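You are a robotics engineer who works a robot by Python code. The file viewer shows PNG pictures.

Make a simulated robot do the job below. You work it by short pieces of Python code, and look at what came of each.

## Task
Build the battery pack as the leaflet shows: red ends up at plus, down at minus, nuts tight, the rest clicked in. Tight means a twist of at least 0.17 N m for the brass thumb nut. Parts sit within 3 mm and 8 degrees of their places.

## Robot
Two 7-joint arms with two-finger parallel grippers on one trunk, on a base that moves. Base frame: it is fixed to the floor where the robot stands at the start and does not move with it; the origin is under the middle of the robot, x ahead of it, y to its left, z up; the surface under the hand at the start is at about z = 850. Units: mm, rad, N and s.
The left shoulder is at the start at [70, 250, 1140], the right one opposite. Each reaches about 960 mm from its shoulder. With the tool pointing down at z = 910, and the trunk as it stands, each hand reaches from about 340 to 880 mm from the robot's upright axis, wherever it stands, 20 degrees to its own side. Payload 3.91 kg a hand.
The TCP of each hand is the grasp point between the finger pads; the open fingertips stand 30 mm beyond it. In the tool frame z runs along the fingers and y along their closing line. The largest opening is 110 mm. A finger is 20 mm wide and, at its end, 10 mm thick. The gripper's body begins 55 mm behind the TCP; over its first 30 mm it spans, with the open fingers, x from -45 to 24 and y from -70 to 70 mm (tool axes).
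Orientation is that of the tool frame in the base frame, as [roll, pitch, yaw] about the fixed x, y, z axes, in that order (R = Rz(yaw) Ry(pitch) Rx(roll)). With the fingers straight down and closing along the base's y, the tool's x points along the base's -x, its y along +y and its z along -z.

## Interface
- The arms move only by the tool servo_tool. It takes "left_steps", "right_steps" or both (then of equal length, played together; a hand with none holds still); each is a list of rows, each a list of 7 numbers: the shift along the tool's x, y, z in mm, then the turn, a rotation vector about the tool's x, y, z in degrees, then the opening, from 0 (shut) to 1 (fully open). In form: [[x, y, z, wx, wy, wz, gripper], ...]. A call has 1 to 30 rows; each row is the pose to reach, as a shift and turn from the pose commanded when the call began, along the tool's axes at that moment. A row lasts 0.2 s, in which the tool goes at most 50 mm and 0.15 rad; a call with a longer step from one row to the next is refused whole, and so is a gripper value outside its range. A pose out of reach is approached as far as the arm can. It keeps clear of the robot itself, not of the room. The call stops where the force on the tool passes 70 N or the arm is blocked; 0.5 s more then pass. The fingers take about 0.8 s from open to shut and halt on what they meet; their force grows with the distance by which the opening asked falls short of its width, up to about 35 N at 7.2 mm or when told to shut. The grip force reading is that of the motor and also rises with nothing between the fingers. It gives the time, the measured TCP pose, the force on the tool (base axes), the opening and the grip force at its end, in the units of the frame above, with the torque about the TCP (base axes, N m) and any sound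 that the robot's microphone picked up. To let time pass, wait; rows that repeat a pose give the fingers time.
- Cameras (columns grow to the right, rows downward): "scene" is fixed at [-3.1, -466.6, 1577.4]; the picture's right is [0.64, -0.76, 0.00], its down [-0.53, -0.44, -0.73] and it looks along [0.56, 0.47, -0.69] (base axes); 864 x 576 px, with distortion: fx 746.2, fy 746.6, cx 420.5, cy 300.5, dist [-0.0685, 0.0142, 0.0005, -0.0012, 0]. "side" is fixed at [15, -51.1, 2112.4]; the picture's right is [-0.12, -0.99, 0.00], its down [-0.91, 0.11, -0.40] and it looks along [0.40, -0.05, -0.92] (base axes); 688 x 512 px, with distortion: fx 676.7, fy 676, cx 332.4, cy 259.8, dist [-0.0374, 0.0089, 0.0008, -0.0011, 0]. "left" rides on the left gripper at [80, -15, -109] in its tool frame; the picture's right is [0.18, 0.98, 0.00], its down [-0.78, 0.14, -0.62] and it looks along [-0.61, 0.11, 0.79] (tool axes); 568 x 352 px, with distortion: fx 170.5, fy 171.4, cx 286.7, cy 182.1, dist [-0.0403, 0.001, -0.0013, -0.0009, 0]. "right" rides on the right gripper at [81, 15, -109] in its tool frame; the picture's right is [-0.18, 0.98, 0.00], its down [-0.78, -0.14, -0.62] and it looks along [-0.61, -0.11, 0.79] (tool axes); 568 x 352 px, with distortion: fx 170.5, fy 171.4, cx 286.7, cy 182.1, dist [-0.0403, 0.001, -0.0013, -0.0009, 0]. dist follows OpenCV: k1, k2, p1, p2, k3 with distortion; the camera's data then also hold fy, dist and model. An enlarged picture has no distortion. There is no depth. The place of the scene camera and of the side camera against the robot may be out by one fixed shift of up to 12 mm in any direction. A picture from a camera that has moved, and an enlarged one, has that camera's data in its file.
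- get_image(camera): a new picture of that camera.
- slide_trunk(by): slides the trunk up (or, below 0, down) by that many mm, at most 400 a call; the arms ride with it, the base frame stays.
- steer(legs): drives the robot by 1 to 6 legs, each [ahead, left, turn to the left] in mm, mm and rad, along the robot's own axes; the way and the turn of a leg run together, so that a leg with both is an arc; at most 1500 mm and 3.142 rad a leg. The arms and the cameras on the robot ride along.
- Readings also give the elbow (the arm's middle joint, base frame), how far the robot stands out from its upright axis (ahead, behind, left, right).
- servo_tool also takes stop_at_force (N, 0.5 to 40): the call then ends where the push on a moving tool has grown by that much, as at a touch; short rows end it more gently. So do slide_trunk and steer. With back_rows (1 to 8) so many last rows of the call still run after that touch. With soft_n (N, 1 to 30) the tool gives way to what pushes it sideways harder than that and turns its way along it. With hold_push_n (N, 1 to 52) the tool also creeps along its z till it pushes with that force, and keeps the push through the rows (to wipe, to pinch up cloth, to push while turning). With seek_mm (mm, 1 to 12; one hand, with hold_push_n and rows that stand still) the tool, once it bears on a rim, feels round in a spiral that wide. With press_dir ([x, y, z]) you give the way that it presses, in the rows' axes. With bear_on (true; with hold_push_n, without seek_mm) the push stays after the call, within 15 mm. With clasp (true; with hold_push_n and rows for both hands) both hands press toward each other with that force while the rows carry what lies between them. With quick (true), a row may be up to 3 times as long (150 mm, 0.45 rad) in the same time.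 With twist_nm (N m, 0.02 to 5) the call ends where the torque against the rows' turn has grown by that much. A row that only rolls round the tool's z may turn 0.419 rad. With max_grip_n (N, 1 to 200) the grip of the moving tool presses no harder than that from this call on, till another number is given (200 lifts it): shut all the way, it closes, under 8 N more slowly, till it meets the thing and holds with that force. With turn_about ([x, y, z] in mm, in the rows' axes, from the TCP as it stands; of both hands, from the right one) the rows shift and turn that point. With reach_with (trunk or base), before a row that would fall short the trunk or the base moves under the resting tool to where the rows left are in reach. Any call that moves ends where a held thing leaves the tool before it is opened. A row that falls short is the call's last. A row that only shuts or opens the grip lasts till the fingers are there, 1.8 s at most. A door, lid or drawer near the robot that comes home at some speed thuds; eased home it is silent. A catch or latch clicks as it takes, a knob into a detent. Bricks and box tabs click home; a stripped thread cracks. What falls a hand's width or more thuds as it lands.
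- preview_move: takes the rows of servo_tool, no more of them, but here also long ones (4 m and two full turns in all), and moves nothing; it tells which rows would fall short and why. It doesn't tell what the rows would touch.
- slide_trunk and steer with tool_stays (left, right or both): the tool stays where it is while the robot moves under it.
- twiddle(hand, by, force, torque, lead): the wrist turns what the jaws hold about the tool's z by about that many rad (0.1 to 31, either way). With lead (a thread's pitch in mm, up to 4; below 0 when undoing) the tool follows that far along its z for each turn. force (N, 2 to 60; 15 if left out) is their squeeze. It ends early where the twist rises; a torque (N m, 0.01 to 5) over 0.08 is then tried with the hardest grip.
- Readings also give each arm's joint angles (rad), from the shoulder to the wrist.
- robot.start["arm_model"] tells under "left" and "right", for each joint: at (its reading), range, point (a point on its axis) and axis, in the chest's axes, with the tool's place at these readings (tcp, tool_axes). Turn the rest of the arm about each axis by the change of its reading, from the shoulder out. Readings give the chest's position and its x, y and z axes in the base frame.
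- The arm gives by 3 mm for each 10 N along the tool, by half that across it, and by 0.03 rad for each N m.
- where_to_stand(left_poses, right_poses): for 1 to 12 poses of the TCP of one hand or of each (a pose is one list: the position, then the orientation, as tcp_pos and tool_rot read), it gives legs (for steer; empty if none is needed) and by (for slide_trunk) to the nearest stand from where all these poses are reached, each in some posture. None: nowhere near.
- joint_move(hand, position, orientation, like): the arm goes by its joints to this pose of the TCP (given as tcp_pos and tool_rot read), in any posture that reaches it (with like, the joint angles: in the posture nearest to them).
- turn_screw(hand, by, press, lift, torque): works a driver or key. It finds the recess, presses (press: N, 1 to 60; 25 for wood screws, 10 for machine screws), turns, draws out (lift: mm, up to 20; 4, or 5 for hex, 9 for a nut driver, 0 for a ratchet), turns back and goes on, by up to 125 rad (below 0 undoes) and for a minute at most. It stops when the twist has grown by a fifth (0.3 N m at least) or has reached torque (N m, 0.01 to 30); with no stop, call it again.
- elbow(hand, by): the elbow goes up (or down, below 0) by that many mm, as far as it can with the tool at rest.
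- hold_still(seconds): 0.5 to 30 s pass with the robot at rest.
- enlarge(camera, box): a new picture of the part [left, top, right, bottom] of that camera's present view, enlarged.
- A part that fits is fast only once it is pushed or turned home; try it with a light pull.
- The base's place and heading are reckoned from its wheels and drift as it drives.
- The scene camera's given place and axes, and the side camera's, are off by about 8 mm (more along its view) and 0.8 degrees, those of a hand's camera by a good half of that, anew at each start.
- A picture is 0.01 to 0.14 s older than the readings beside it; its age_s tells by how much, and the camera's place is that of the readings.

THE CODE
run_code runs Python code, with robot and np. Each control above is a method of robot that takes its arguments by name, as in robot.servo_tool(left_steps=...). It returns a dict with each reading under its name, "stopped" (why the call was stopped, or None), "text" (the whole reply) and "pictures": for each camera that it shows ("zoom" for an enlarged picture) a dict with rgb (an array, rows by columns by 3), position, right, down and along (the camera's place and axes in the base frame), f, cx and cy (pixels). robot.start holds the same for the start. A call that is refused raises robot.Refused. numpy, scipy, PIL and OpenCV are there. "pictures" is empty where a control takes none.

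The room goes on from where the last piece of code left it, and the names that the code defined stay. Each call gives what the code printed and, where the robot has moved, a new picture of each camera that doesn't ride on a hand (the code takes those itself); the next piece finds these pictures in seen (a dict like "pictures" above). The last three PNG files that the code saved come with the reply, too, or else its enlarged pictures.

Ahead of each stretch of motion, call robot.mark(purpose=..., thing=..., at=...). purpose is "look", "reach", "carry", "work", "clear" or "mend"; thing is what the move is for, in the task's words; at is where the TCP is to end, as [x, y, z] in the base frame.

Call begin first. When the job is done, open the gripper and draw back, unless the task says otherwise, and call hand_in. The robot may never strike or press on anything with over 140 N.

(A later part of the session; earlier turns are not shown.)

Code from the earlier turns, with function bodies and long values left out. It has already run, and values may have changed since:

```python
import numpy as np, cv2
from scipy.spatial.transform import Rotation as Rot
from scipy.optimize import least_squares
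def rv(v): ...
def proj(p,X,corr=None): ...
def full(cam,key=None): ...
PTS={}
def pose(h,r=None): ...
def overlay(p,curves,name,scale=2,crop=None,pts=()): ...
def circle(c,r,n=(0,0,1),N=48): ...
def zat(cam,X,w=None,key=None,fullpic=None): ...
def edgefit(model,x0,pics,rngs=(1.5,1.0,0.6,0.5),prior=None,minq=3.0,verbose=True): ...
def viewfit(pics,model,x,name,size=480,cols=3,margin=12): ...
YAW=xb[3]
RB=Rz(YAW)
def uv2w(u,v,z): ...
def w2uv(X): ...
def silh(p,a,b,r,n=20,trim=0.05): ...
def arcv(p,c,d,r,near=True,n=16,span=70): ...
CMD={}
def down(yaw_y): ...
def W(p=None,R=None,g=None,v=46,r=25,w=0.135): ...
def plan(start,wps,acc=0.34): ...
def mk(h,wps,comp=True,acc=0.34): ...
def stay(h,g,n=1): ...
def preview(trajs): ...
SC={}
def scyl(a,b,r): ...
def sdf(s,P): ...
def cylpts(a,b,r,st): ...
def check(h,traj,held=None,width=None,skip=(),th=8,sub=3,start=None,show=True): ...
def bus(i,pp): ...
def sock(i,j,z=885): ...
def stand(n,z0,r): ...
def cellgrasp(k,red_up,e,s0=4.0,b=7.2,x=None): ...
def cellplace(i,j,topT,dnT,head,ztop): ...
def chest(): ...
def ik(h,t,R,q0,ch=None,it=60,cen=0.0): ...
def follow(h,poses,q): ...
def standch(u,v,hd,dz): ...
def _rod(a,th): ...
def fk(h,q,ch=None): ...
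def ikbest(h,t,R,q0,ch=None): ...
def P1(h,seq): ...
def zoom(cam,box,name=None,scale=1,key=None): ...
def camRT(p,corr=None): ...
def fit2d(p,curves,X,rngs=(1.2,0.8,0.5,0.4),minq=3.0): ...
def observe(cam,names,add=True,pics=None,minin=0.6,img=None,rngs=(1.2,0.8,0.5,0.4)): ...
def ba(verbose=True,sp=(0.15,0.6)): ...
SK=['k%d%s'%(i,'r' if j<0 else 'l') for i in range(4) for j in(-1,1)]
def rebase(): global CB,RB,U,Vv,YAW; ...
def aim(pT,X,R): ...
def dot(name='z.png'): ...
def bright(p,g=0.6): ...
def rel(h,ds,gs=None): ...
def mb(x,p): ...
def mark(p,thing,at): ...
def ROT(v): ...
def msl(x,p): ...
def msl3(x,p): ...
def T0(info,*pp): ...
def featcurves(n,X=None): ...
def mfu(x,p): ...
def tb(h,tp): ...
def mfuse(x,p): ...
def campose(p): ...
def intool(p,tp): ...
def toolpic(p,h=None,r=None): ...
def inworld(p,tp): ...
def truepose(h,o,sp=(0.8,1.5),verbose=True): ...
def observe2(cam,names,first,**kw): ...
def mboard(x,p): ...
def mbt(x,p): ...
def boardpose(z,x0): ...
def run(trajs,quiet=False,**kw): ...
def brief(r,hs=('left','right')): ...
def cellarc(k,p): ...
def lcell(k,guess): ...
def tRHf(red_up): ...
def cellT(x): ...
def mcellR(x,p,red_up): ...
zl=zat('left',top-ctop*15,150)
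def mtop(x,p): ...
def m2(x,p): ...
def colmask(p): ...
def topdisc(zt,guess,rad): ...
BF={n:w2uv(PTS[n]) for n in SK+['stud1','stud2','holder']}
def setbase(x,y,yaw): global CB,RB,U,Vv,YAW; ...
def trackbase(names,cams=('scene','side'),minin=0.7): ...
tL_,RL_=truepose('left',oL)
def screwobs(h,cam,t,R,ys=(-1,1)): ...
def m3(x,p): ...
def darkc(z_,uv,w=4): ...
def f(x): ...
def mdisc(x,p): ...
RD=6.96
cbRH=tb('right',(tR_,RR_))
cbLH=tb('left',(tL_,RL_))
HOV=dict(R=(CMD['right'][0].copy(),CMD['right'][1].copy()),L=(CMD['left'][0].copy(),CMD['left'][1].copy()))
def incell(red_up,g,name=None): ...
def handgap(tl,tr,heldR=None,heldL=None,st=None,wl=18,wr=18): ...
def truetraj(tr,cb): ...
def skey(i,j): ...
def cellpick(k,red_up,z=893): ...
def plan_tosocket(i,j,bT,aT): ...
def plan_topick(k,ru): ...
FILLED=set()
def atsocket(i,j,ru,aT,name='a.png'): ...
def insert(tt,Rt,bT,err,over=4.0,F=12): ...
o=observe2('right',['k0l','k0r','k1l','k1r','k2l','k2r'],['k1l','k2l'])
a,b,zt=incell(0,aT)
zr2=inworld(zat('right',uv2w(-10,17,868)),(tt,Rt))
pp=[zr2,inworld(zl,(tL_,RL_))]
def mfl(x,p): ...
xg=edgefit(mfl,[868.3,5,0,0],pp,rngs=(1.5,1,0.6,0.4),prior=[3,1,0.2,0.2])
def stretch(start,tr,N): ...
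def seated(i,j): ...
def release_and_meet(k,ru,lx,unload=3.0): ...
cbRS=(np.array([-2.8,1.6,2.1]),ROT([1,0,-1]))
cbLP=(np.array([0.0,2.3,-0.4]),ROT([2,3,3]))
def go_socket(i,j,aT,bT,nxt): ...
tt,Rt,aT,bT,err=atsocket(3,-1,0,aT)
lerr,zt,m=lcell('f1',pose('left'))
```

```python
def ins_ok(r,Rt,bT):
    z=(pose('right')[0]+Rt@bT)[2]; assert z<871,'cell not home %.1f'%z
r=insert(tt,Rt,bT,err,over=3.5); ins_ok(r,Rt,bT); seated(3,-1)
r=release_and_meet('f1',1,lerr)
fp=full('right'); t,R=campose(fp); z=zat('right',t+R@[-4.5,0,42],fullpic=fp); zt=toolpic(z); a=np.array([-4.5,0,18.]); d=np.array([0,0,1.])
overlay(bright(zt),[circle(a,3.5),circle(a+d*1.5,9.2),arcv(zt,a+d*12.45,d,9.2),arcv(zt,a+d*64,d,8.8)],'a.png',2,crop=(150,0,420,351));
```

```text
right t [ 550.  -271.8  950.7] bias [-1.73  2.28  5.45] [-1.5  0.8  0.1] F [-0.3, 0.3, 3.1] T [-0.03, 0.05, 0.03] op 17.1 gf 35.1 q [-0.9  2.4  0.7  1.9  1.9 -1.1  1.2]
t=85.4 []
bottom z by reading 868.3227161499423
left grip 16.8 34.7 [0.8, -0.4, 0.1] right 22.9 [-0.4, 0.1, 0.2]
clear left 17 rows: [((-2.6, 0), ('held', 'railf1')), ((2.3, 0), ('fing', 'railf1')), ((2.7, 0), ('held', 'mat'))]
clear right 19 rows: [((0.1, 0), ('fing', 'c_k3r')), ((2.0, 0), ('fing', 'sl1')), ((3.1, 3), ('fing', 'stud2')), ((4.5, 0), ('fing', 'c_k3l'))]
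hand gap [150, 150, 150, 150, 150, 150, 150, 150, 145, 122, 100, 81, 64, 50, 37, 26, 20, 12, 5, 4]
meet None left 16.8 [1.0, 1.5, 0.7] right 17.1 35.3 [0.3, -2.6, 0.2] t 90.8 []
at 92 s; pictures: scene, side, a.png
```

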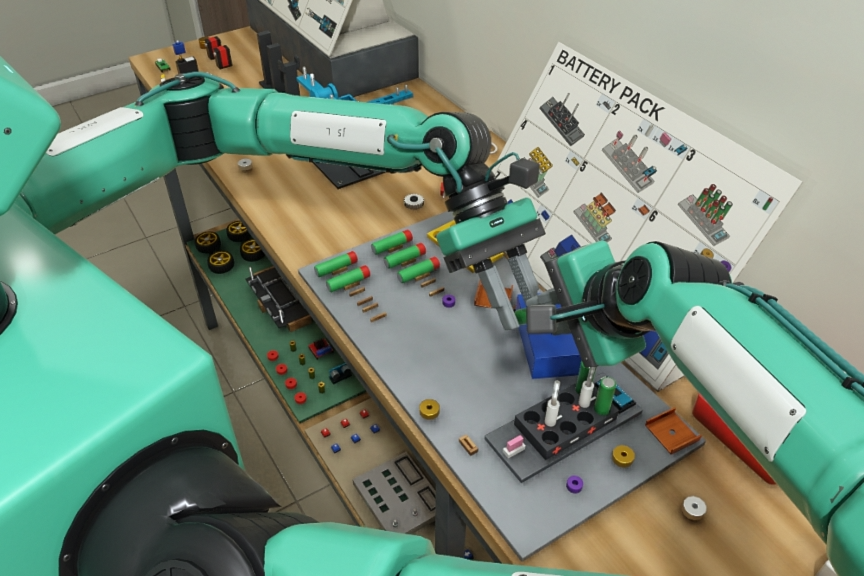

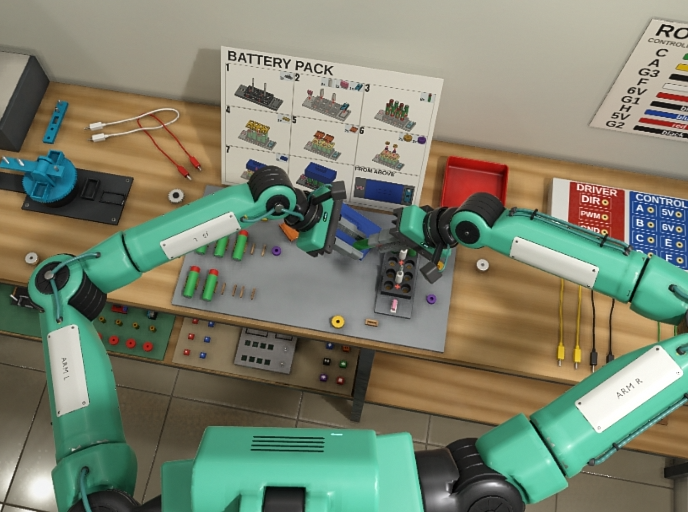

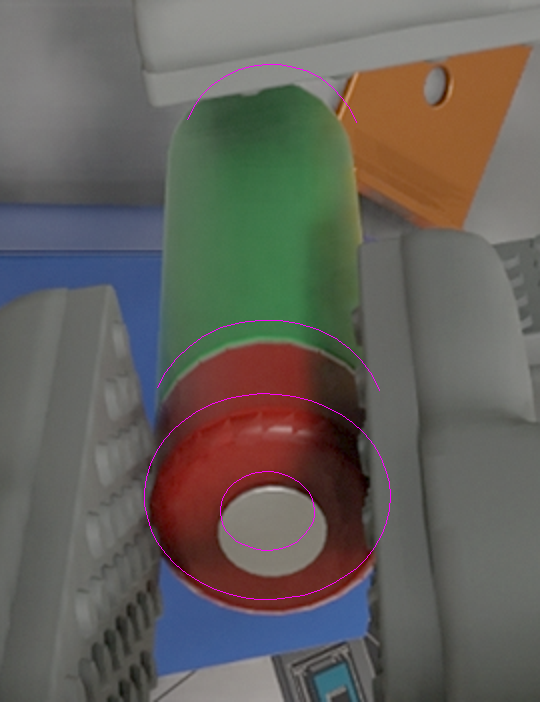

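```python
trackbase([n for n in SK if n not in FILLED]+['stud1','stud2'])
def truer_screws():
    tr,Rr=pose('right'); so=screwobs('right','scene',tr,Rr)+screwobs('right','side',tr,Rr); so2=[(z_,P,darkc(z_,uv)) for z_,P,uv,i in so if i>0.45]
    f=lambda x:np.concatenate([x/[1,1,1,2,2,2]]+[(proj(z_,tr+x[:3]+rv(x[3:]/1000)@Rr@P)-uv)/0.7 for z_,P,uv in so2])
    s=least_squares(f,np.zeros(6),loss='cauchy'); print('screws',s.x,np.round(s.fun[6:],1)); return tr+s.x[:3],rv(s.x[3:]/1000)@Rr
tR_,RR_=truer_screws()
oL=observe2('left',['k2l','k1l','k0l','k2r','nutR','spR','busR','stud2','stud1'],['k2l','nutR'],minin=0.55); tL_,RL_=truepose('left',oL)
g0=topdisc(zt,np.array([-5,0,18.]),4.0); print(g0)
Xm=tR_+RR_@[-5,0,45]; zl=intool(inworld(zat('left',Xm,140),(tL_,RL_)),(tR_,RR_)); zsd=intool(zat('side',Xm),(tR_,RR_))
def m4(x,p):
    a,d=cellT(x); b=a+d*65
    if p['cam']=='right': return [circle(a,x[5],d,36),arcv(p,a+d*12.45,d,9.2,span=45)]+silh(p,a+d*36,b-d*8,9.2,14)
    if p['cam']=='left': return silh(p,a+d*18,b-d*18,9.2,14)+[arcv(p,a+d*12.45,d,9.2,span=60),arcv(p,b-d*1.0,d,9.0,span=40)]
    return silh(p,a+d*18,b-d*18,9.2,14)
x4=edgefit(m4,list(g0)+[0,0,4.0],[zt,zl,zsd],rngs=(1,0.7,0.5,0.4),prior=[2,2,1,12,12,0.5]); viewfit([zt,zl,zsd],m4,x4,'a.png',400,3);
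print('by left grip',(tL_+RL_@[lerr[0]+65,0,23.8]-tR_)@RR_)
```

```text
base moved [-0.03 -0.01 -0.01] now [ 514.25 -241.62  -17.92] n 13 med px 0.08
screws [-0.02 -0.9   0.73  0.3   0.21 -0.15] [-0.1 -0.  -0.1  0.  -0.3  0.  -0.1  0.3  0.2 -0.6  0.3 -0.   0.2 -0.3 -0.2 -0.2]
left used ['k2l', 'k0l', 'k2r', 'nutR', 'busR', 'stud2'] not []
true left [ 536.77 -141.72  992.57] -read [ 0.77  0.18 -0.03] -cmd [-0.39  1.35 -1.03] [-7.4  1.3  5. ] rms px 0.22 6
[-6.25  0.07 18.  ]
fit [-5.62  0.17 16.9  25.46 -3.65  4.02] n 155 med px 0.24 inl 0.9
by left grip [-5.12 -2.02 15.78]
at 92 s; pictures: a.png
```

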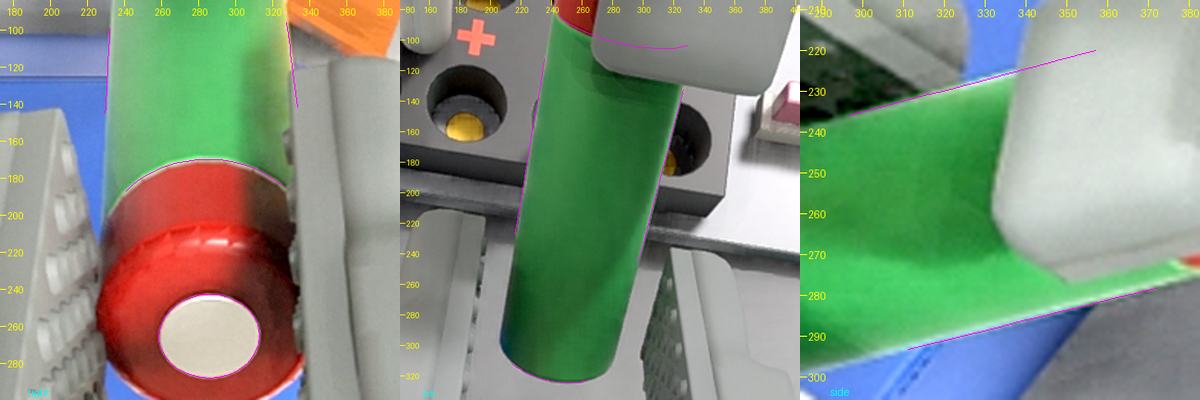

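```python
RN=4.02
def incell(red_up,g,name=None,zp=None):
    fp=full('right'); t,R=campose(fp); z=zat('right',t+R@(np.array(g)+[0,0,24]),fullpic=fp); zt=toolpic(z)
    g0=topdisc(zt,np.array(g,float),RN if red_up else RD); zp=zp or (0.05 if red_up else 1.0)
    def m(x,p):
        a,d=cellT(x); b=a+d*65
        if red_up: cv=[circle(a,RN,d,36),arcv(p,a+d*12.45,d,9.2,span=45),arcv(p,b-d*1.2,d,8.95,span=55)]
        else: cv=[circle(a,RD,d,64),arcv(p,a+d*52.55,d,9.2,span=60),arcv(p,b-d*1.7,d,9.05,span=55)]
        return cv+silh(p,a+d*36,b-d*3,9.2,14)
    x=edgefit(m,list(g0)+[0,0],[zt],rngs=(1.5,1.0,0.5,0.4,0.3),prior=[2,2,zp,30,15],minq=2)
    if name: viewfit([zt],m,x,name,400,1)
    a,d=cellT(x); return a,a+d*65,zt
aT,d=cellT(x4); bT=aT+d*65
cbRS=(np.array([-2.4,1.8,2.0]),ROT([1,0,0]))
r=go_socket(2,1,aT,bT,('f2',1))
tt,Rt,aT,bT,err=atsocket(2,1,1,aT); incell(1,aT,'b.png')
lerr,zt,m=lcell('f2',pose('left'))
```

```text
clear right 13 rows: [((4.4, 12), ('held', 'block')), ((6.0, 12), ('held', 'sl1'))]
clear left 19 rows: [((2.9, 18), ('fing', 'railf2')), ((3.0, 18), ('fing', 'mat')), ((3.1, 18), ('fing', 'railf1')), ((3.1, 18), ('fing', 'railf3'))]
hand gap [1, 1, 17, 39, 53, 72, 95, 119, 122, 122, 124, 131, 140, 150, 150, 150, 150, 150, 150, 150]
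preview: every row is in reach
right t [ 526.9 -225.2  973.4] bias [-2.26  2.82  3.32] [ 2.5  2.7 -3.8] F [-0.1, -0.8, -0.6] T [0.03, 0.02, 0.01] op 16.9 gf 35.3 q [-0.9  2.4  0.8  2.   1.9 -1.1  1.3]
left t [588.4  76.2 891.8] bias [ 0.53  1.11 -1.6 ] [-0.1  1.6 -0.9] F [0.7, -0.2, -0.1] T [-0.03, -0.02, 0.03] op 26.9 gf 0.0 q [ 1.7  0.4 -1.9  1.7 -1.5  1.3  0.9]
t=96.3 []
right used ['k0r', 'k0l', 'k1l', 'k2r'] not ['k1r']
true right [ 527.15 -225.28  973.79] -read [ 0.25 -0.08  0.39] -cmd [-2.01  2.75  3.71] [ 2.   1.5 -4.2] rms px 0.27 4
fit [-5.49  0.12 16.9  21.1   6.31] n 94 med px 0.12 inl 0.97
bottom uv [ 12.18  18.3  891.9 ] err u,v [-0.88  1.15] tilt mrad [ -8.09 -20.55]
fit [-5.49  0.12 16.89 21.14  6.17] n 94 med px 0.12 inl 0.97
f2 in left tool: flat end [-7.69  0.29] expected [-8.41 -0.98 22.58] turn -0.14
at 96 s; pictures: scene, side, a.png, b.png
```

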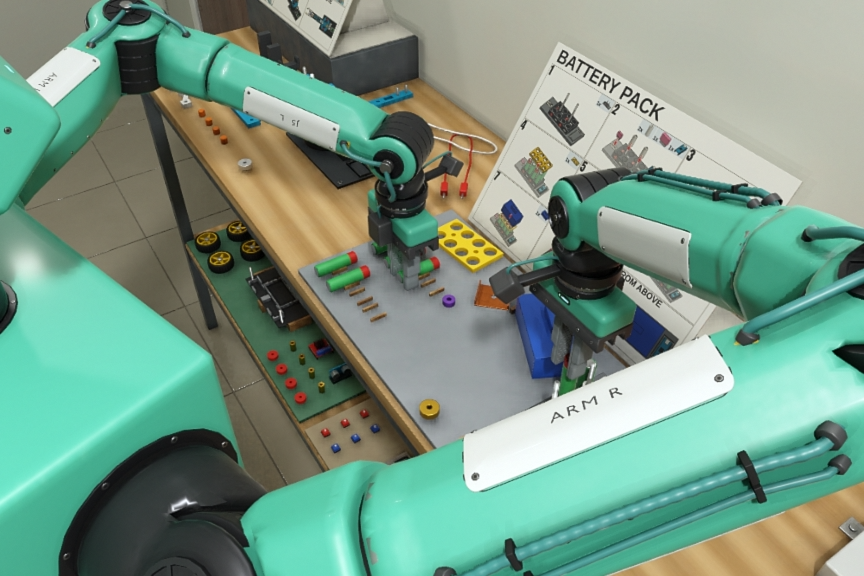

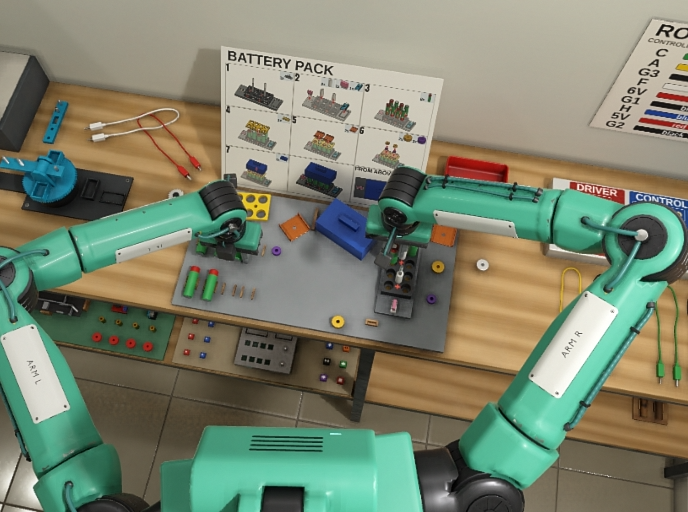

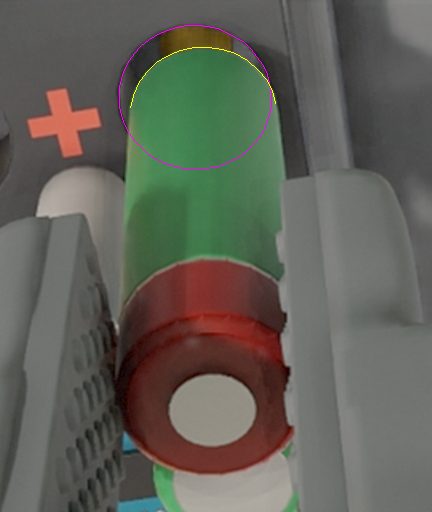

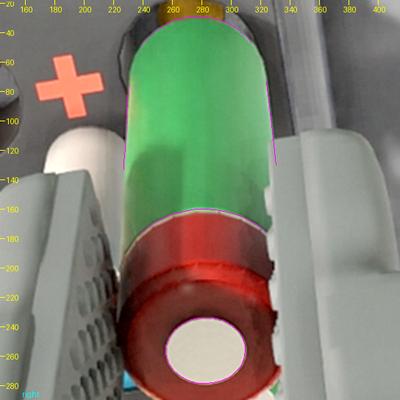

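```python
HOFF={0:np.array([-1.1,0.4,-0.3]),1:np.array([7.8,-1.4,-1.0])}
def release_and_meet(k,ru,lx,unload=2.6):
    xt=(lx[0] if not ru else lx[0]+65)
    tl0=CMD['left'][0]+CMD['left'][1]@[0,np.clip(lx[1]+(-np.sin(np.radians(lx[2]))*57.5*(1 if not ru else 0)),-2.5,2.5)*0.85,0]
    Rl0=CMD['left'][1]; tr0=CMD['right'][0]+[0,0,unload]; Rr0=CMD['right'][1]
    mark('clear','cell',tr0+[0,0,60])
    r=run({'left':[(tl0,Rl0,24),(tl0,Rl0,0)],'right':[(tr0,Rr0,23),(tr0,Rr0,23)]},quiet=True)
    print('left grip',r['left_opening'],r['left_wrist_force'],'right',r['right_opening'],r['right_wrist_force'])
    if not(15.5<r['left_opening']<18.5 and r['right_opening']>21): raise RuntimeError('grip')
    SC.pop(k)
    Lt,LR=HOV['L']; Rt_,RR=HOV['R']; ct=LR[:,0]
    Lt=Lt-ct*(xt-56.5); Rt_=Rt_+RR@HOFF[ru]
    tL=plan((tl0,Rl0,0),[W(tl0+[0,0,45],r=22),W(Lt,LR)])
    st=(tr0,Rr0,23); t1=plan(st,[W([tr0[0],tr0[1],1012],v=30,r=16),W(Rt_+ct*30,RR,g=30)])
    t1=stretch(st,t1,max(len(t1),len(tL)-1)); t2=plan(t1[-1],[W(Rt_,g=27,v=20)]); tR=t1+t2; tR+=[(Rt_,RR,0)]
    hl=cylpts((xt-65,0,23.8),(xt,0,23.8),9.2,3)
    a=check('left',truetraj(tL,cbLP),hl,18.4,th=5,show=False); b=check('right',truetraj(tR[:-1],cbRS),th=5,show=False)
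    print('near',[(k_,v) for k_,v in list(a.items())+list(b.items()) if v[1]>0]); g=handgap(truetraj(tL,cbLH),truetraj(tR[:-1],cbRH),None,hl); assert g>1.5
    mark('carry','cell',Lt)
    r=run({'left':tL,'right':tR},quiet=True)
    print('meet',r['stopped'],'left',r['left_opening'],r['left_wrist_force'],'right',r['right_opening'],r['right_wrist_force'],'t',r['time'],[l for l in r['text'].split('\n') if 'heard' in l])
    if r['stopped'] or not(15.5<r['right_opening']<18.5): raise RuntimeError('handover')
    return run({'left':stay('left',27)},quiet=True)
def redup_inhand(name='b.png'):
    tR_,RR_=truer_screws()
    oL=observe2('left',[n for n in ['k2l','k1l','k0l','k2r','k0r'] if n not in FILLED]+['nutR','spR','busR','stud2','stud1','holder'],['busR','nutR'],minin=0.55); tL_,RL_=truepose('left',oL)
    fp=full('right'); t,R=campose(fp); zt=toolpic(zat('right',t+R@[-4.5,0,42],fullpic=fp)); g0=topdisc(zt,np.array([-5,0,17.7]),4.0)
    Xm=tR_+RR_@[-5,0,45]; zl=intool(inworld(zat('left',Xm,140),(tL_,RL_)),(tR_,RR_)); zsd=intool(zat('side',Xm),(tR_,RR_))
    x4=edgefit(m4,list(g0)+[0,0,4.02],[zt,zl,zsd],rngs=(1.5,1,0.7,0.5,0.4),prior=[2,2,1,25,12,0.02]); viewfit([zt,zl,zsd],m4,x4,name,260,3)
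    a,d=cellT(x4); return a,a+d*65
r=insert(tt,Rt,bT,err,over=3.5); ins_ok(r,Rt,bT); seated(2,1)
r=release_and_meet('f2',1,lerr)
trackbase([n for n in SK if n not in FILLED]+['stud1','stud2'])
aT,bT=redup_inhand(); print(aT,bT)
```

```text
right t [ 528.1 -227.8  949.7] bias [-1.55  1.59  6.72] [ 2.8  0.5 -3.8] F [-1.3, 0.0, 9.0] T [0.01, 0.09, -0.01] op 16.9 gf 35.4 q [-0.9  2.5  0.8  2.   1.9 -1.1  1.3]
t=98.5 []
bottom z by reading 867.8106980102219
left grip 17.0 [0.1, -0.3, 0.2] right 22.8 [-0.6, -0.5, -0.6]
near [(('fing', 'c_k2l'), (2.0, 1))]
hand gap [150, 150, 150, 150, 150, 150, 147, 145, 144, 123, 102, 84, 67, 53, 39, 28, 21, 12, 3, 3]
meet None left 17.0 [0.3, 0.5, -0.9] right 16.9 [1.3, -0.4, 0.1] t 104.1 []
base moved [ 0.01 -0.01 -0.02] now [ 514.26 -241.63  -17.94] n 11 med px 0.10
screws [ 0.63 -0.48  0.69 -0.41 -0.08  0.5 ] [-0.3  0.  -0.   0.1 -0.4  0.3 -0.2 -0.   0.  -0.7  0.2 -0.2  0.3 -0.4  0.2 -0.4]
left used ['k2r', 'nutR', 'busR', 'stud2', 'holder'] not ['k1l', 'k0l']
true left [ 536.25 -143.4   993.47] -read [ 0.05 -0.1  -0.83] -cmd [-0.69  0.3  -0.79] [0.5 4.1 0.6] rms px 0.35 5
fit [ -1.25  -0.05  16.62  -7.73 -15.42   4.01] n 145 med px 0.32 inl 0.97
[-1.25 -0.05 16.62] [-2.26  0.45 81.61]
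at 105 s; pictures: scene, side, b.png
```

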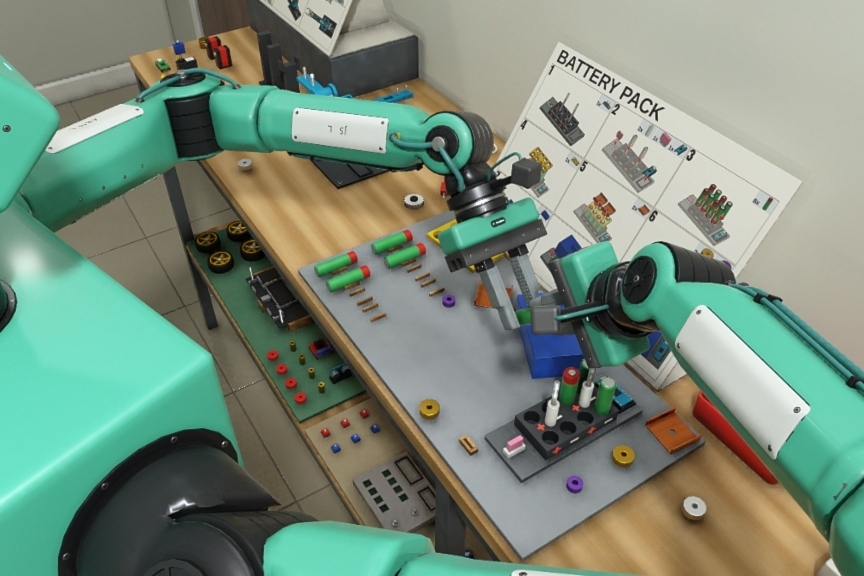

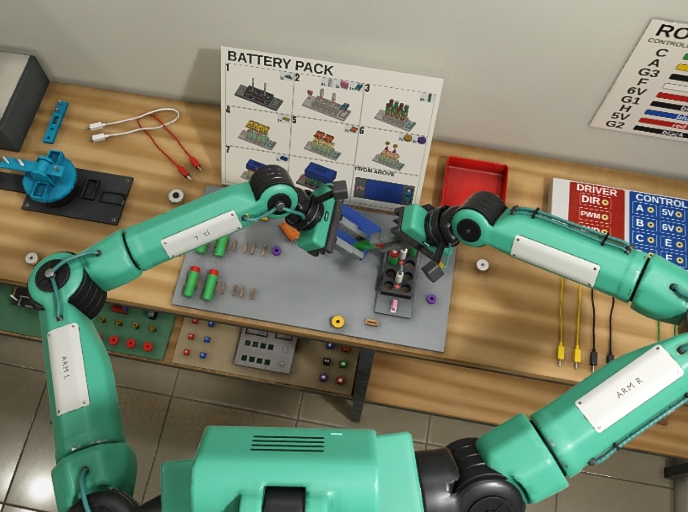

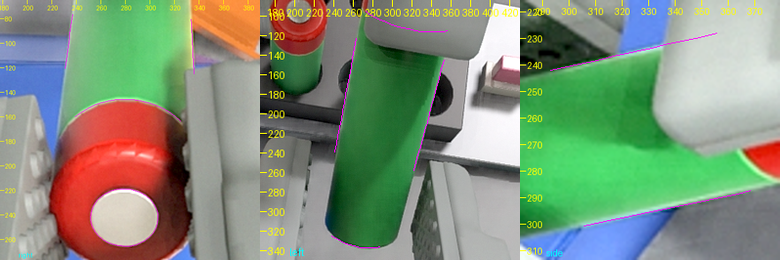

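```python
def bestyaw(i,j,aT,bT):
    best=None
    for th in (0,4,-4,8,-8,11,-11,14,-14):
        Rp=down(YAW+90+th); t=aim(aT,sock(i,j,933),Rp); b=check('right',[(t,Rp,22.5)],start=(t+[0,0,30],Rp,22.5),th=6,show=False)
        sc=min([v[0]+(1.0 if k[1].startswith('sl') else -0.7 if k[1].startswith('stud') else 0) for k,v in b.items()]+[2.8])-abs(th)*0.01
        if best is None or sc>best[0]: best=(sc,th,b)
    print('yaw',best); return best[1]
def plan_tosocket(i,j,bT,aT):
    Rp=down(YAW+90+bestyaw(i,j,aT,bT)); tg=aim(bT,PTS[skey(i,j)]+[0,0,4.5],Rp)
    wp=[W([tg[0],tg[1],1036],Rp,r=16)] if j>0 else [W(uv2w(w2uv(tg)[0],8,1060),Rp,r=14),W([tg[0],tg[1],1056],Rp,r=12)]
    tR=stay('right',0,2)+mk('right',wp+[W(tg+[0,0,10],v=26,r=4),W(tg,v=12)],comp=cbRS)
    return tR,tg
r=go_socket(2,-1,aT,bT,('n3',0))
tt,Rt,aT,bT,err=atsocket(2,-1,1,aT)
lerr,zt,m=lcell('n3',pose('left'))
```

```text
yaw (1.8599999999999999, 14, {('fing', 'stud2'): (5.1, 0), ('fing', 'c_k2l'): (2.0, 0), ('fing', 'sl1'): (1.6, 0)})
clear right 15 rows: [((4.4, 14), ('held', 'block')), ((5.7, 12), ('held', 'sl1'))]
clear left 19 rows: [((3.0, 18), ('fing', 'mat')), ((3.2, 18), ('fing', 'railn2')), ((3.2, 18), ('fing', 'railn3')), ((3.4, 18), ('fing', 'railn4'))]
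hand gap [4, 4, 18, 38, 52, 72, 99, 128, 139, 150, 150, 150, 150, 150, 150, 150, 150, 150, 150, 150]
preview: every row is in reach
right t [ 519.3 -264.1  972. ] bias [-2.22 -0.17  2.19] [ 1.8  3.  -0.8] F [0.8, 0.0, -1.0] T [-0.02, 0.0, 0.0] op 16.9 gf 34.7 q [-0.8  2.4  0.7  2.   1.9 -1.1  1. ]
left t [556.3 126.  891.5] bias [ 0.74  1.54 -1.9 ] [0.8 4.4 3.4] F [0.0, 0.6, -0.2] T [-0.01, 0.01, 0.02] op 27.1 gf 0.1 q [ 1.5  0.6 -1.6  1.8 -1.7  1.5 -2.2]
t=109.6 []
right used ['k0r', 'k0l', 'k1r'] not ['k1l']
true right [ 518.78 -264.15  973.33] -read [-0.52 -0.05  1.33] -cmd [-2.74 -0.22  3.51] [ 0.2  2.6 -0.4] rms px 0.19 3
fit [-1.16 -0.08 16.62 -9.58 -1.03] n 90 med px 0.13 inl 0.98
bottom uv [ 12.11 -19.34 891.71] err u,v [-0.93 -2.27] tilt mrad [-3.59  8.  ]
n3 in left tool: flat end [58.75  1.01] expected [58.41  0.56 22.36] turn 0.16
at 110 s; pictures: scene, side, a.png
```

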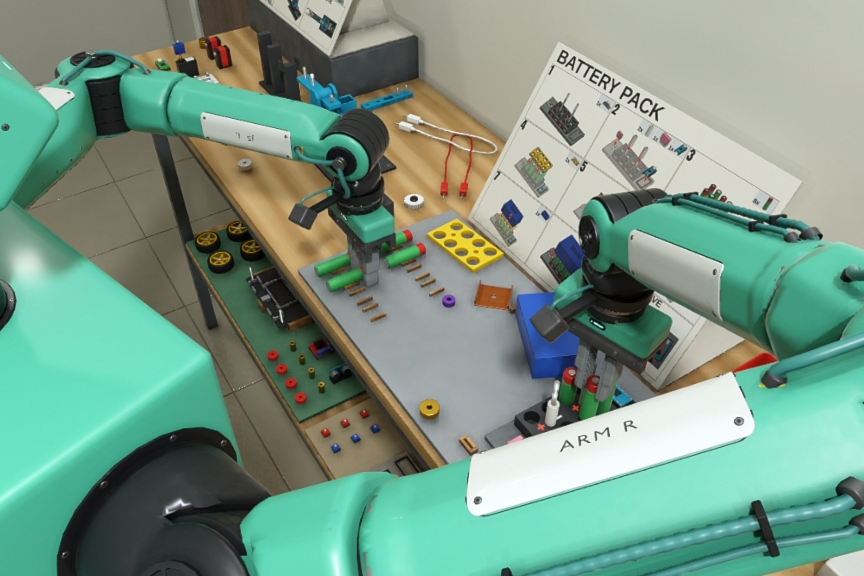

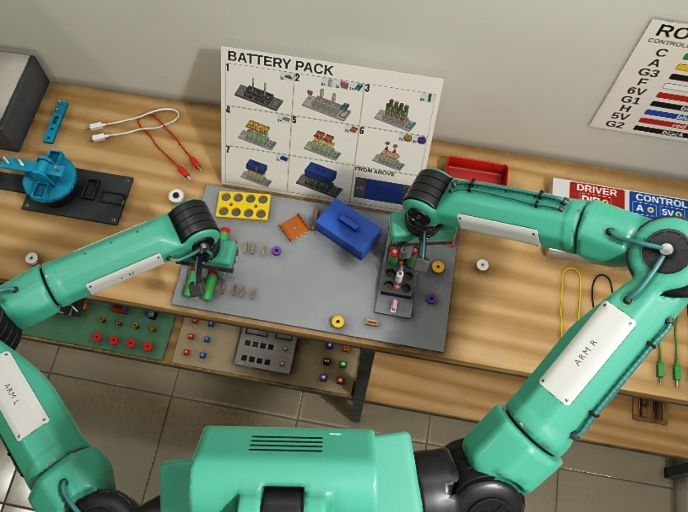

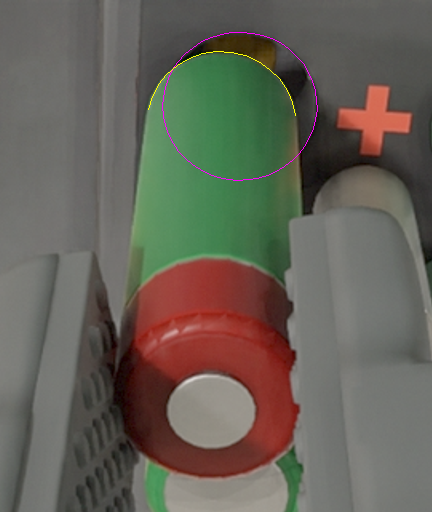

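```python
r=insert(tt,Rt,bT,err,over=2.5); ins_ok(r,Rt,bT); seated(2,-1)
r=release_and_meet('n3',0,lerr,unload=2.0)
trackbase([n for n in SK if n not in FILLED]+['stud1','stud2'])
aT,bT,zt=incell(0,[4.5,0,18],'a.png'); print(aT,bT)
```

```text
right t [ 521.4 -261.1  949.8] bias [-1.7   0.96  5.89] [-5.1  7.4  1.2] F [-4.2, -2.5, 7.8] T [-0.17, 0.26, -0.04] op 16.9 gf 35.1 q [-0.9  2.4  0.7  2.   1.9 -1.1  1. ]
t=111.7 []
bottom z by reading 868.1776744352054
left grip 16.6 [0.1, 0.1, 0.3] right 22.9 [-0.7, -0.6, -0.5]
near []
hand gap [150, 150, 150, 150, 150, 150, 150, 150, 150, 150, 141, 113, 86, 63, 43, 29, 21, 12, 4, 4]
meet None left 16.6 [-2.2, 1.6, 1.4] right 16.8 [1.7, -2.4, 0.1] t 118.1 []
base moved [0.04 0.03 0.  ] now [ 514.3  -241.61  -17.94] n 10 med px 0.16
fit [ 6.77  0.11 19.19 18.13 -9.39] n 119 med px 0.23 inl 0.99
[ 6.77  0.11 19.19] [ 6.16 -1.07 84.18]
at 119 s; pictures: scene, side, a.png
```

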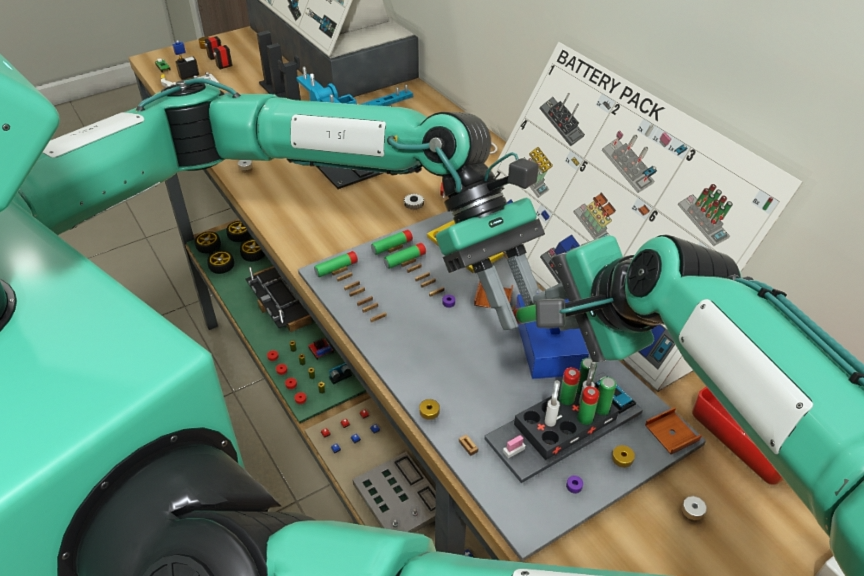

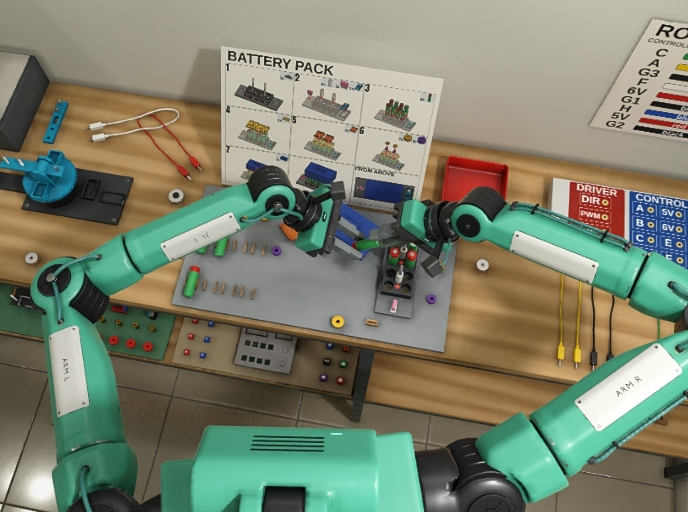

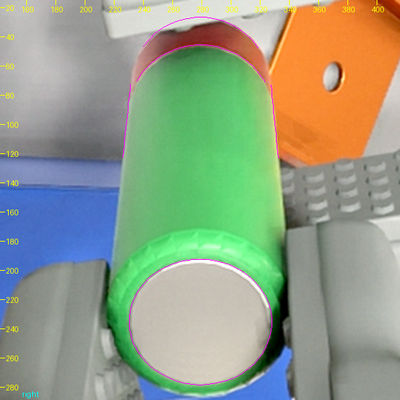

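```python
HOFF[0]=np.array([0.6,0.0,-0.1]); cbRS=(np.array([-2.3,1.6,2.8]),ROT([1,1.5,-1])); cbLP=(np.array([0.3,1.8,-1.0]),ROT([1,3,2]))
r=go_socket(1,1,aT,bT,('n4',0))
tt,Rt,aT,bT,err=atsocket(1,1,0,aT)
lerr,zt,m=lcell('n4',pose('left'))
```

```text
yaw (2.8, 0, {('fing', 'c_k2l'): (5.3, 0), ('fing', 'sl2'): (3.8, 0)})
clear right 13 rows: [((4.4, 12), ('held', 'block')), ((5.8, 12), ('held', 'sl2')), ((5.9, 11), ('fing', 'stud1'))]
clear left 19 rows: [((3.0, 18), ('fing', 'mat')), ((3.2, 18), ('fing', 'railn4')), ((3.3, 18), ('fing', 'railn3'))]
hand gap [3, 4, 17, 40, 57, 81, 110, 135, 145, 150, 150, 150, 150, 150, 150, 150, 150, 150, 150, 150]
preview: every row is in reach
right t [ 513.3 -222.2  973.9] bias [-2.35  1.68  2.32] [ 2.5 -2.1  0.4] F [0.0, 0.0, -1.4] T [-0.04, 0.02, -0.04] op 16.8 gf 34.7 q [-0.9  2.4  0.8  2.   1.9 -1.1  1.3]
left t [567.4 163.4 893.1] bias [ 0.8   2.13 -0.9 ] [-3.1  5.3  5.6] F [0.7, -0.5, -0.2] T [0.03, 0.03, -0.02] op 26.9 gf 0.0 q [ 1.4  0.7 -1.5  1.8 -1.7  1.6 -2.3]
t=123.6 []
right used ['k0r', 'k0l'] not ['k1r', 'holder']
true right [ 513.03 -221.64  974.24] -read [-0.27  0.56  0.34] -cmd [-2.62  2.25  2.66] [ 2.3 -2.2  0.1] rms px 0.32 2
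fit [ 6.86 -0.05 19.03 13.16 -7.96] n 124 med px 0.18 inl 1.0
bottom uv [-13.43  17.9  890.2 ] err u,v [-0.36  0.83] tilt mrad [ 11.12 -10.8 ]
n4 in left tool: flat end [58.58 -0.53] expected [57.86 -0.14 23.96] turn 0.14
at 124 s; pictures: scene, side, a.png
```

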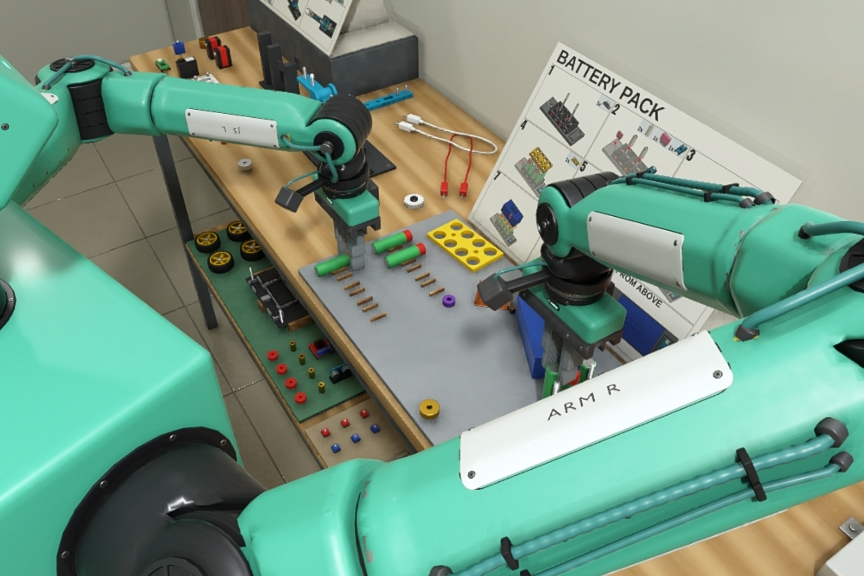

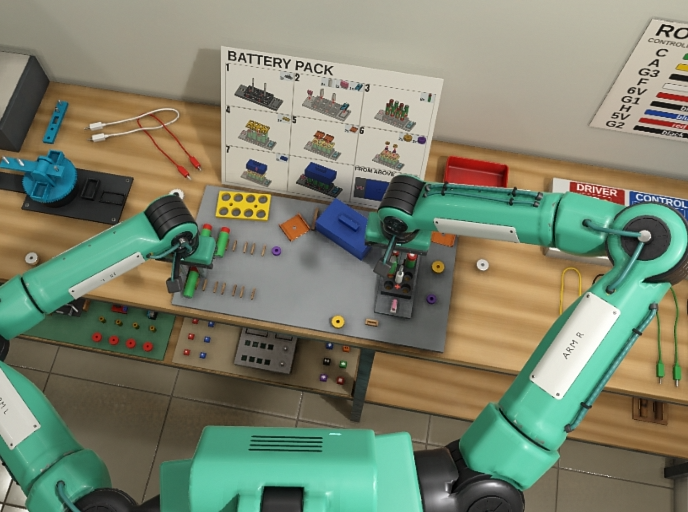

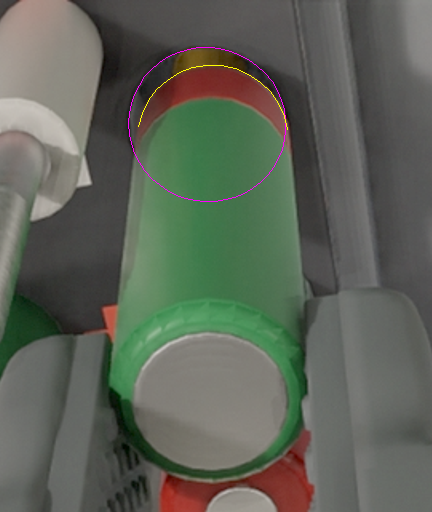

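```python
r=insert(tt,Rt,bT,err,over=2.5); ins_ok(r,Rt,bT); seated(1,1)
r=release_and_meet('n4',0,lerr,unload=2.0)
trackbase([n for n in SK if n not in FILLED]+['stud1','stud2'])
aT,bT,zt=incell(0,[4.5,0,18],'a.png'); print(aT,bT)
```

```text
right t [ 513.8 -222.2  952.8] bias [-1.94  2.58  5.62] [-1.4 -0.9  0.4] F [-0.3, -2.2, 7.6] T [-0.13, 0.11, -0.01] op 16.8 gf 35.1 q [-0.9  2.5  0.7  2.   1.9 -1.   1.4]
t=125.8 []
bottom z by reading 868.7525582015802
left grip 17.1 [0.4, 1.3, 0.4] right 23.0 [0.5, 0.4, -0.4]
near []
hand gap [150, 150, 150, 150, 150, 150, 150, 150, 150, 150, 140, 113, 87, 64, 44, 29, 21, 12, 5, 4]
meet None left 17.1 [0.3, 3.1, 0.6] right 16.7 [-0.5, -2.9, 0.2] t 131.8 []
base moved [-0.02  0.01  0.02] now [ 514.28 -241.59  -17.92] n 8 med px 0.12
fit [ 1.1   0.14 17.47 19.33  3.47] n 119 med px 0.17 inl 1.0
[ 1.1   0.14 17.47] [ 1.32 -1.12 82.45]
at 133 s; pictures: scene, side, a.png
```

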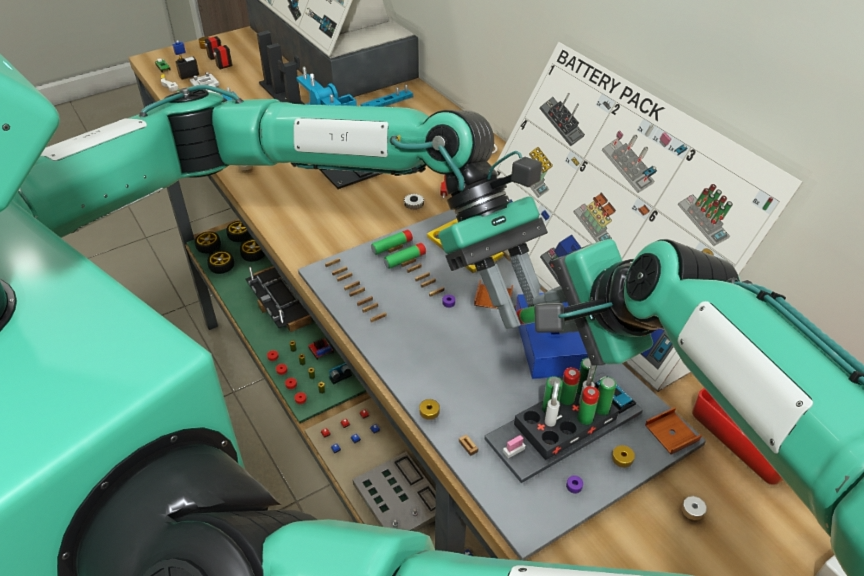

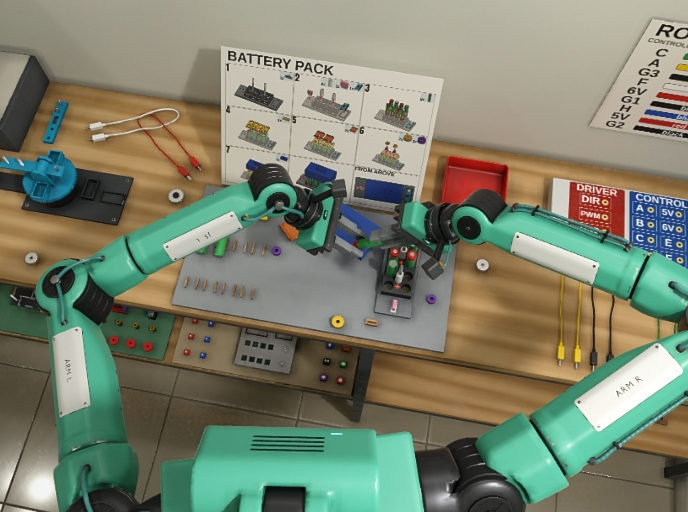

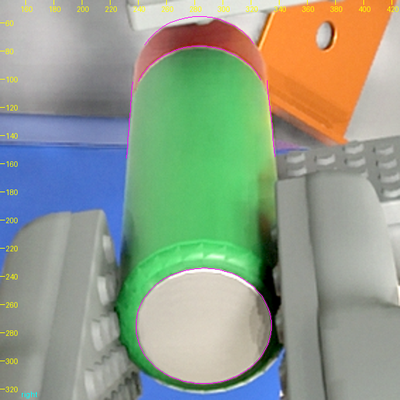

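```python
def atsocket(i,j,ru,aT,name='a.png'):
    names=[n for n in SK if n not in FILLED and n!=skey(i,j) and BF[n][0]<=(i-1.5)*26+1]+['spR','nutL','nutR']
    first=[n for n in names if n.startswith('k') and n[2]==skey(i,j)[2]][-2:]+['spR','nutL']
    o=observe2('right',names,first,minin=0.6); tt,Rt=truepose('right',o)
    a,b,zt=incell(ru,aT); Bw=tt+Rt@b; S=PTS[skey(i,j)]; Sa=tt+Rt@a; err=(Bw+(Bw-Sa)/65*(Bw[2]-S[2]))-S
    print('bottom uv',w2uv(Bw),'err u,v',(err@RB)[:2],'tilt mrad',((Bw-Sa)/65@RB*1000)[:2])
    zw=inworld(zt,(tt,Rt)); d=(Bw-Sa)/65
    overlay(bright(zw),[circle(S,9.7),(arcv(zw,Bw-d*1.5,d,9.05,span=80),(255,255,0))],name,1.6,crop=(150,0,420,320))
    return tt,Rt,a,b,err
print(r['left_elbow'])
r=go_socket(1,-1,aT,bT,('f3',1))
tt,Rt,aT,bT,err=atsocket(1,-1,0,aT)
lerr,zt,m=lcell('f3',pose('left')); print(r['left_elbow'])
```

```text
[454.2, 331.1, 1068.1]
yaw (2.06, -14, {('fing', 'stud1'): (4.5, 0), ('fing', 'c_k2r'): (5.7, 0), ('fing', 'c_k1l'): (2.2, 0), ('fing', 'sl2'): (1.2, 0)})
clear right 15 rows: [((4.4, 14), ('held', 'block')), ((4.8, 14), ('fing', 'stud1')), ((5.3, 14), ('held', 'sl2'))]
clear left 19 rows: [((2.9, 18), ('fing', 'railf3')), ((3.0, 18), ('fing', 'mat')), ((3.1, 18), ('fing', 'railf2')), ((3.3, 18), ('fing', 'railf4'))]
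hand gap [0, 0, 17, 40, 55, 76, 102, 129, 148, 150, 150, 150, 150, 150, 150, 150, 150, 150, 150, 150]
preview: every row is in reach
right t [ 498.7 -254.2  973.2] bias [-1.97  0.93  3.35] [ 3.5 -1.2 -0.5] F [-0.2, 0.1, 0.8] T [0.01, -0.01, -0.03] op 16.7 gf 34.7 q [-0.8  2.4  0.7  2.1  1.9 -1.1  1.5]
left t [597.9 114.9 892.6] bias [-1.25  2.83 -1.4 ] [-2.1  1.9  0.9] F [-0.1, 0.1, -0.9] T [-0.01, 0.02, 0.02] op 27.0 gf 0.1 q [ 1.6  0.5 -1.7  1.7 -1.6  1.4  0.8]
t=137.6 []
right used ['k0r', 'k0l', 'spR'] not ['nutR']
true right [ 498.83 -253.87  973.89] -read [0.13 0.33 0.69] -cmd [-1.84  1.27  4.04] [ 3.5 -2.2 -1.6] rms px 0.15 3
fit [ 1.36  0.16 16.94 15.21  4.17] n 108 med px 0.12 inl 0.98
bottom uv [-12.49 -16.56 891.96] err u,v [0.5 0.4] tilt mrad [ -5.01 -10.28]
f3 in left tool: flat end [-6.43  0.77] expected [-5.76  0.46 23.39] turn -0.07
[423.2, 438.4, 1141.3]
at 138 s; pictures: scene, side, a.png
```

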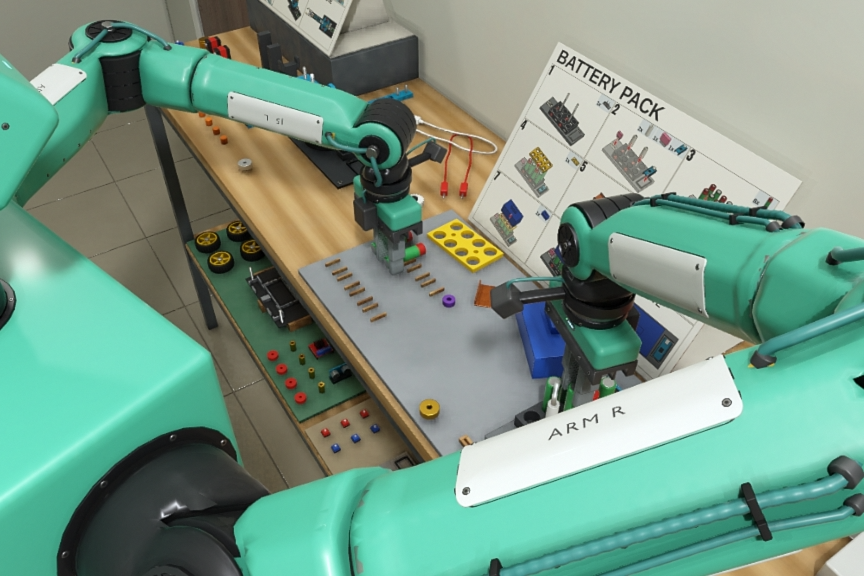

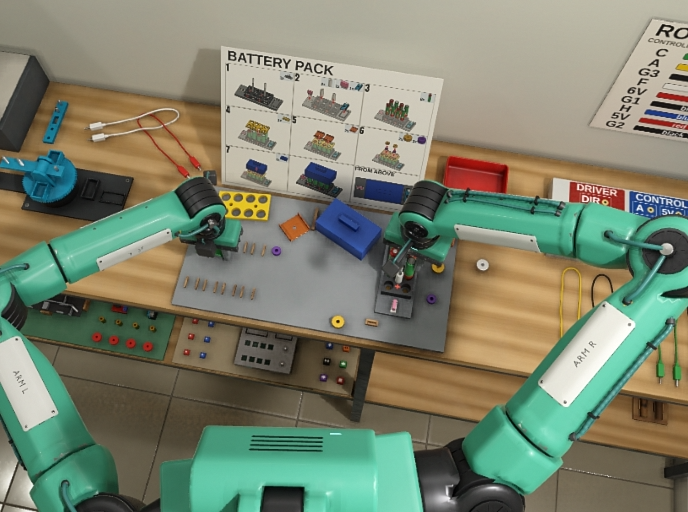

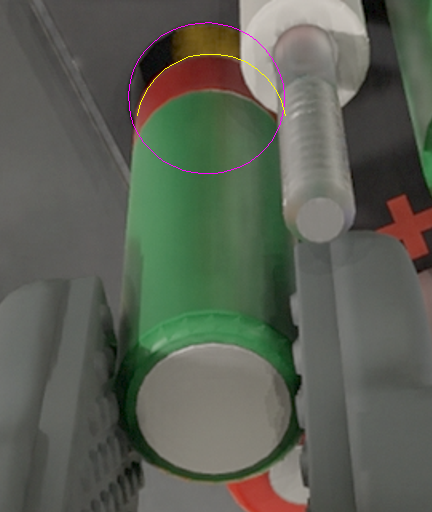

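```python
r=insert(tt,Rt,bT,err,over=2.5); ins_ok(r,Rt,bT); seated(1,-1)
HOFF[1]=np.array([8.3,-0.9,-1.6])
r=release_and_meet('f3',1,lerr,unload=2.0)
trackbase([n for n in SK if n not in FILLED]+['stud1','stud2'])
aT,bT=redup_inhand(); print(aT,bT)
```

```text
right t [ 498.  -253.9  949.5] bias [-2.08  1.46  5.8 ] [ 3.1 -5.7  0.5] F [-0.5, -0.8, 9.3] T [-0.07, 0.0, 0.0] op 16.7 gf 35.1 q [-0.8  2.4  0.6  2.1  1.9 -1.   1.6]
t=139.6 []
bottom z by reading 867.5654913389311
left grip 17.0 [-0.2, 0.0, -1.0] right 23.1 [0.9, 0.1, 0.5]
near [(('fing', 'c_k1r'), (1.8, 1)), (('fing', 'stud1'), (4.4, 3))]
hand gap [150, 150, 150, 150, 150, 150, 150, 150, 150, 150, 131, 105, 82, 61, 44, 30, 22, 13, 4, 3]
meet None left 17.0 [0.2, 0.1, -0.7] right 16.7 [-0.6, -0.3, 0.7] t 145.4 []
base moved [-0.03  0.03  0.03] now [ 514.25 -241.56  -17.89] n 5 med px 0.09
screws [ 0.25 -0.99  0.56  0.15 -0.02  0.19] [-0.3 -0.2  0.1  0.3 -0.3  0.1 -0.2  0.1  0.4 -0.2 -0.  -0.2  0.3 -0.3 -0.1 -0.2]
left used ['nutR', 'busR', 'stud2', 'holder'] not ['k0l']
true left [ 537.62 -141.23  991.51] -read [ 0.22 -0.63 -0.59] -cmd [ 0.39  1.63 -1.86] [-2.7  1.9  3.8] rms px 0.38 4
fit [-2.17  0.04 18.95  4.94 -7.82  4.02] n 151 med px 0.24 inl 0.93
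[-2.17  0.04 18.95] [-2.67 -0.28 83.95]
at 146 s; pictures: scene, side, b.png
```

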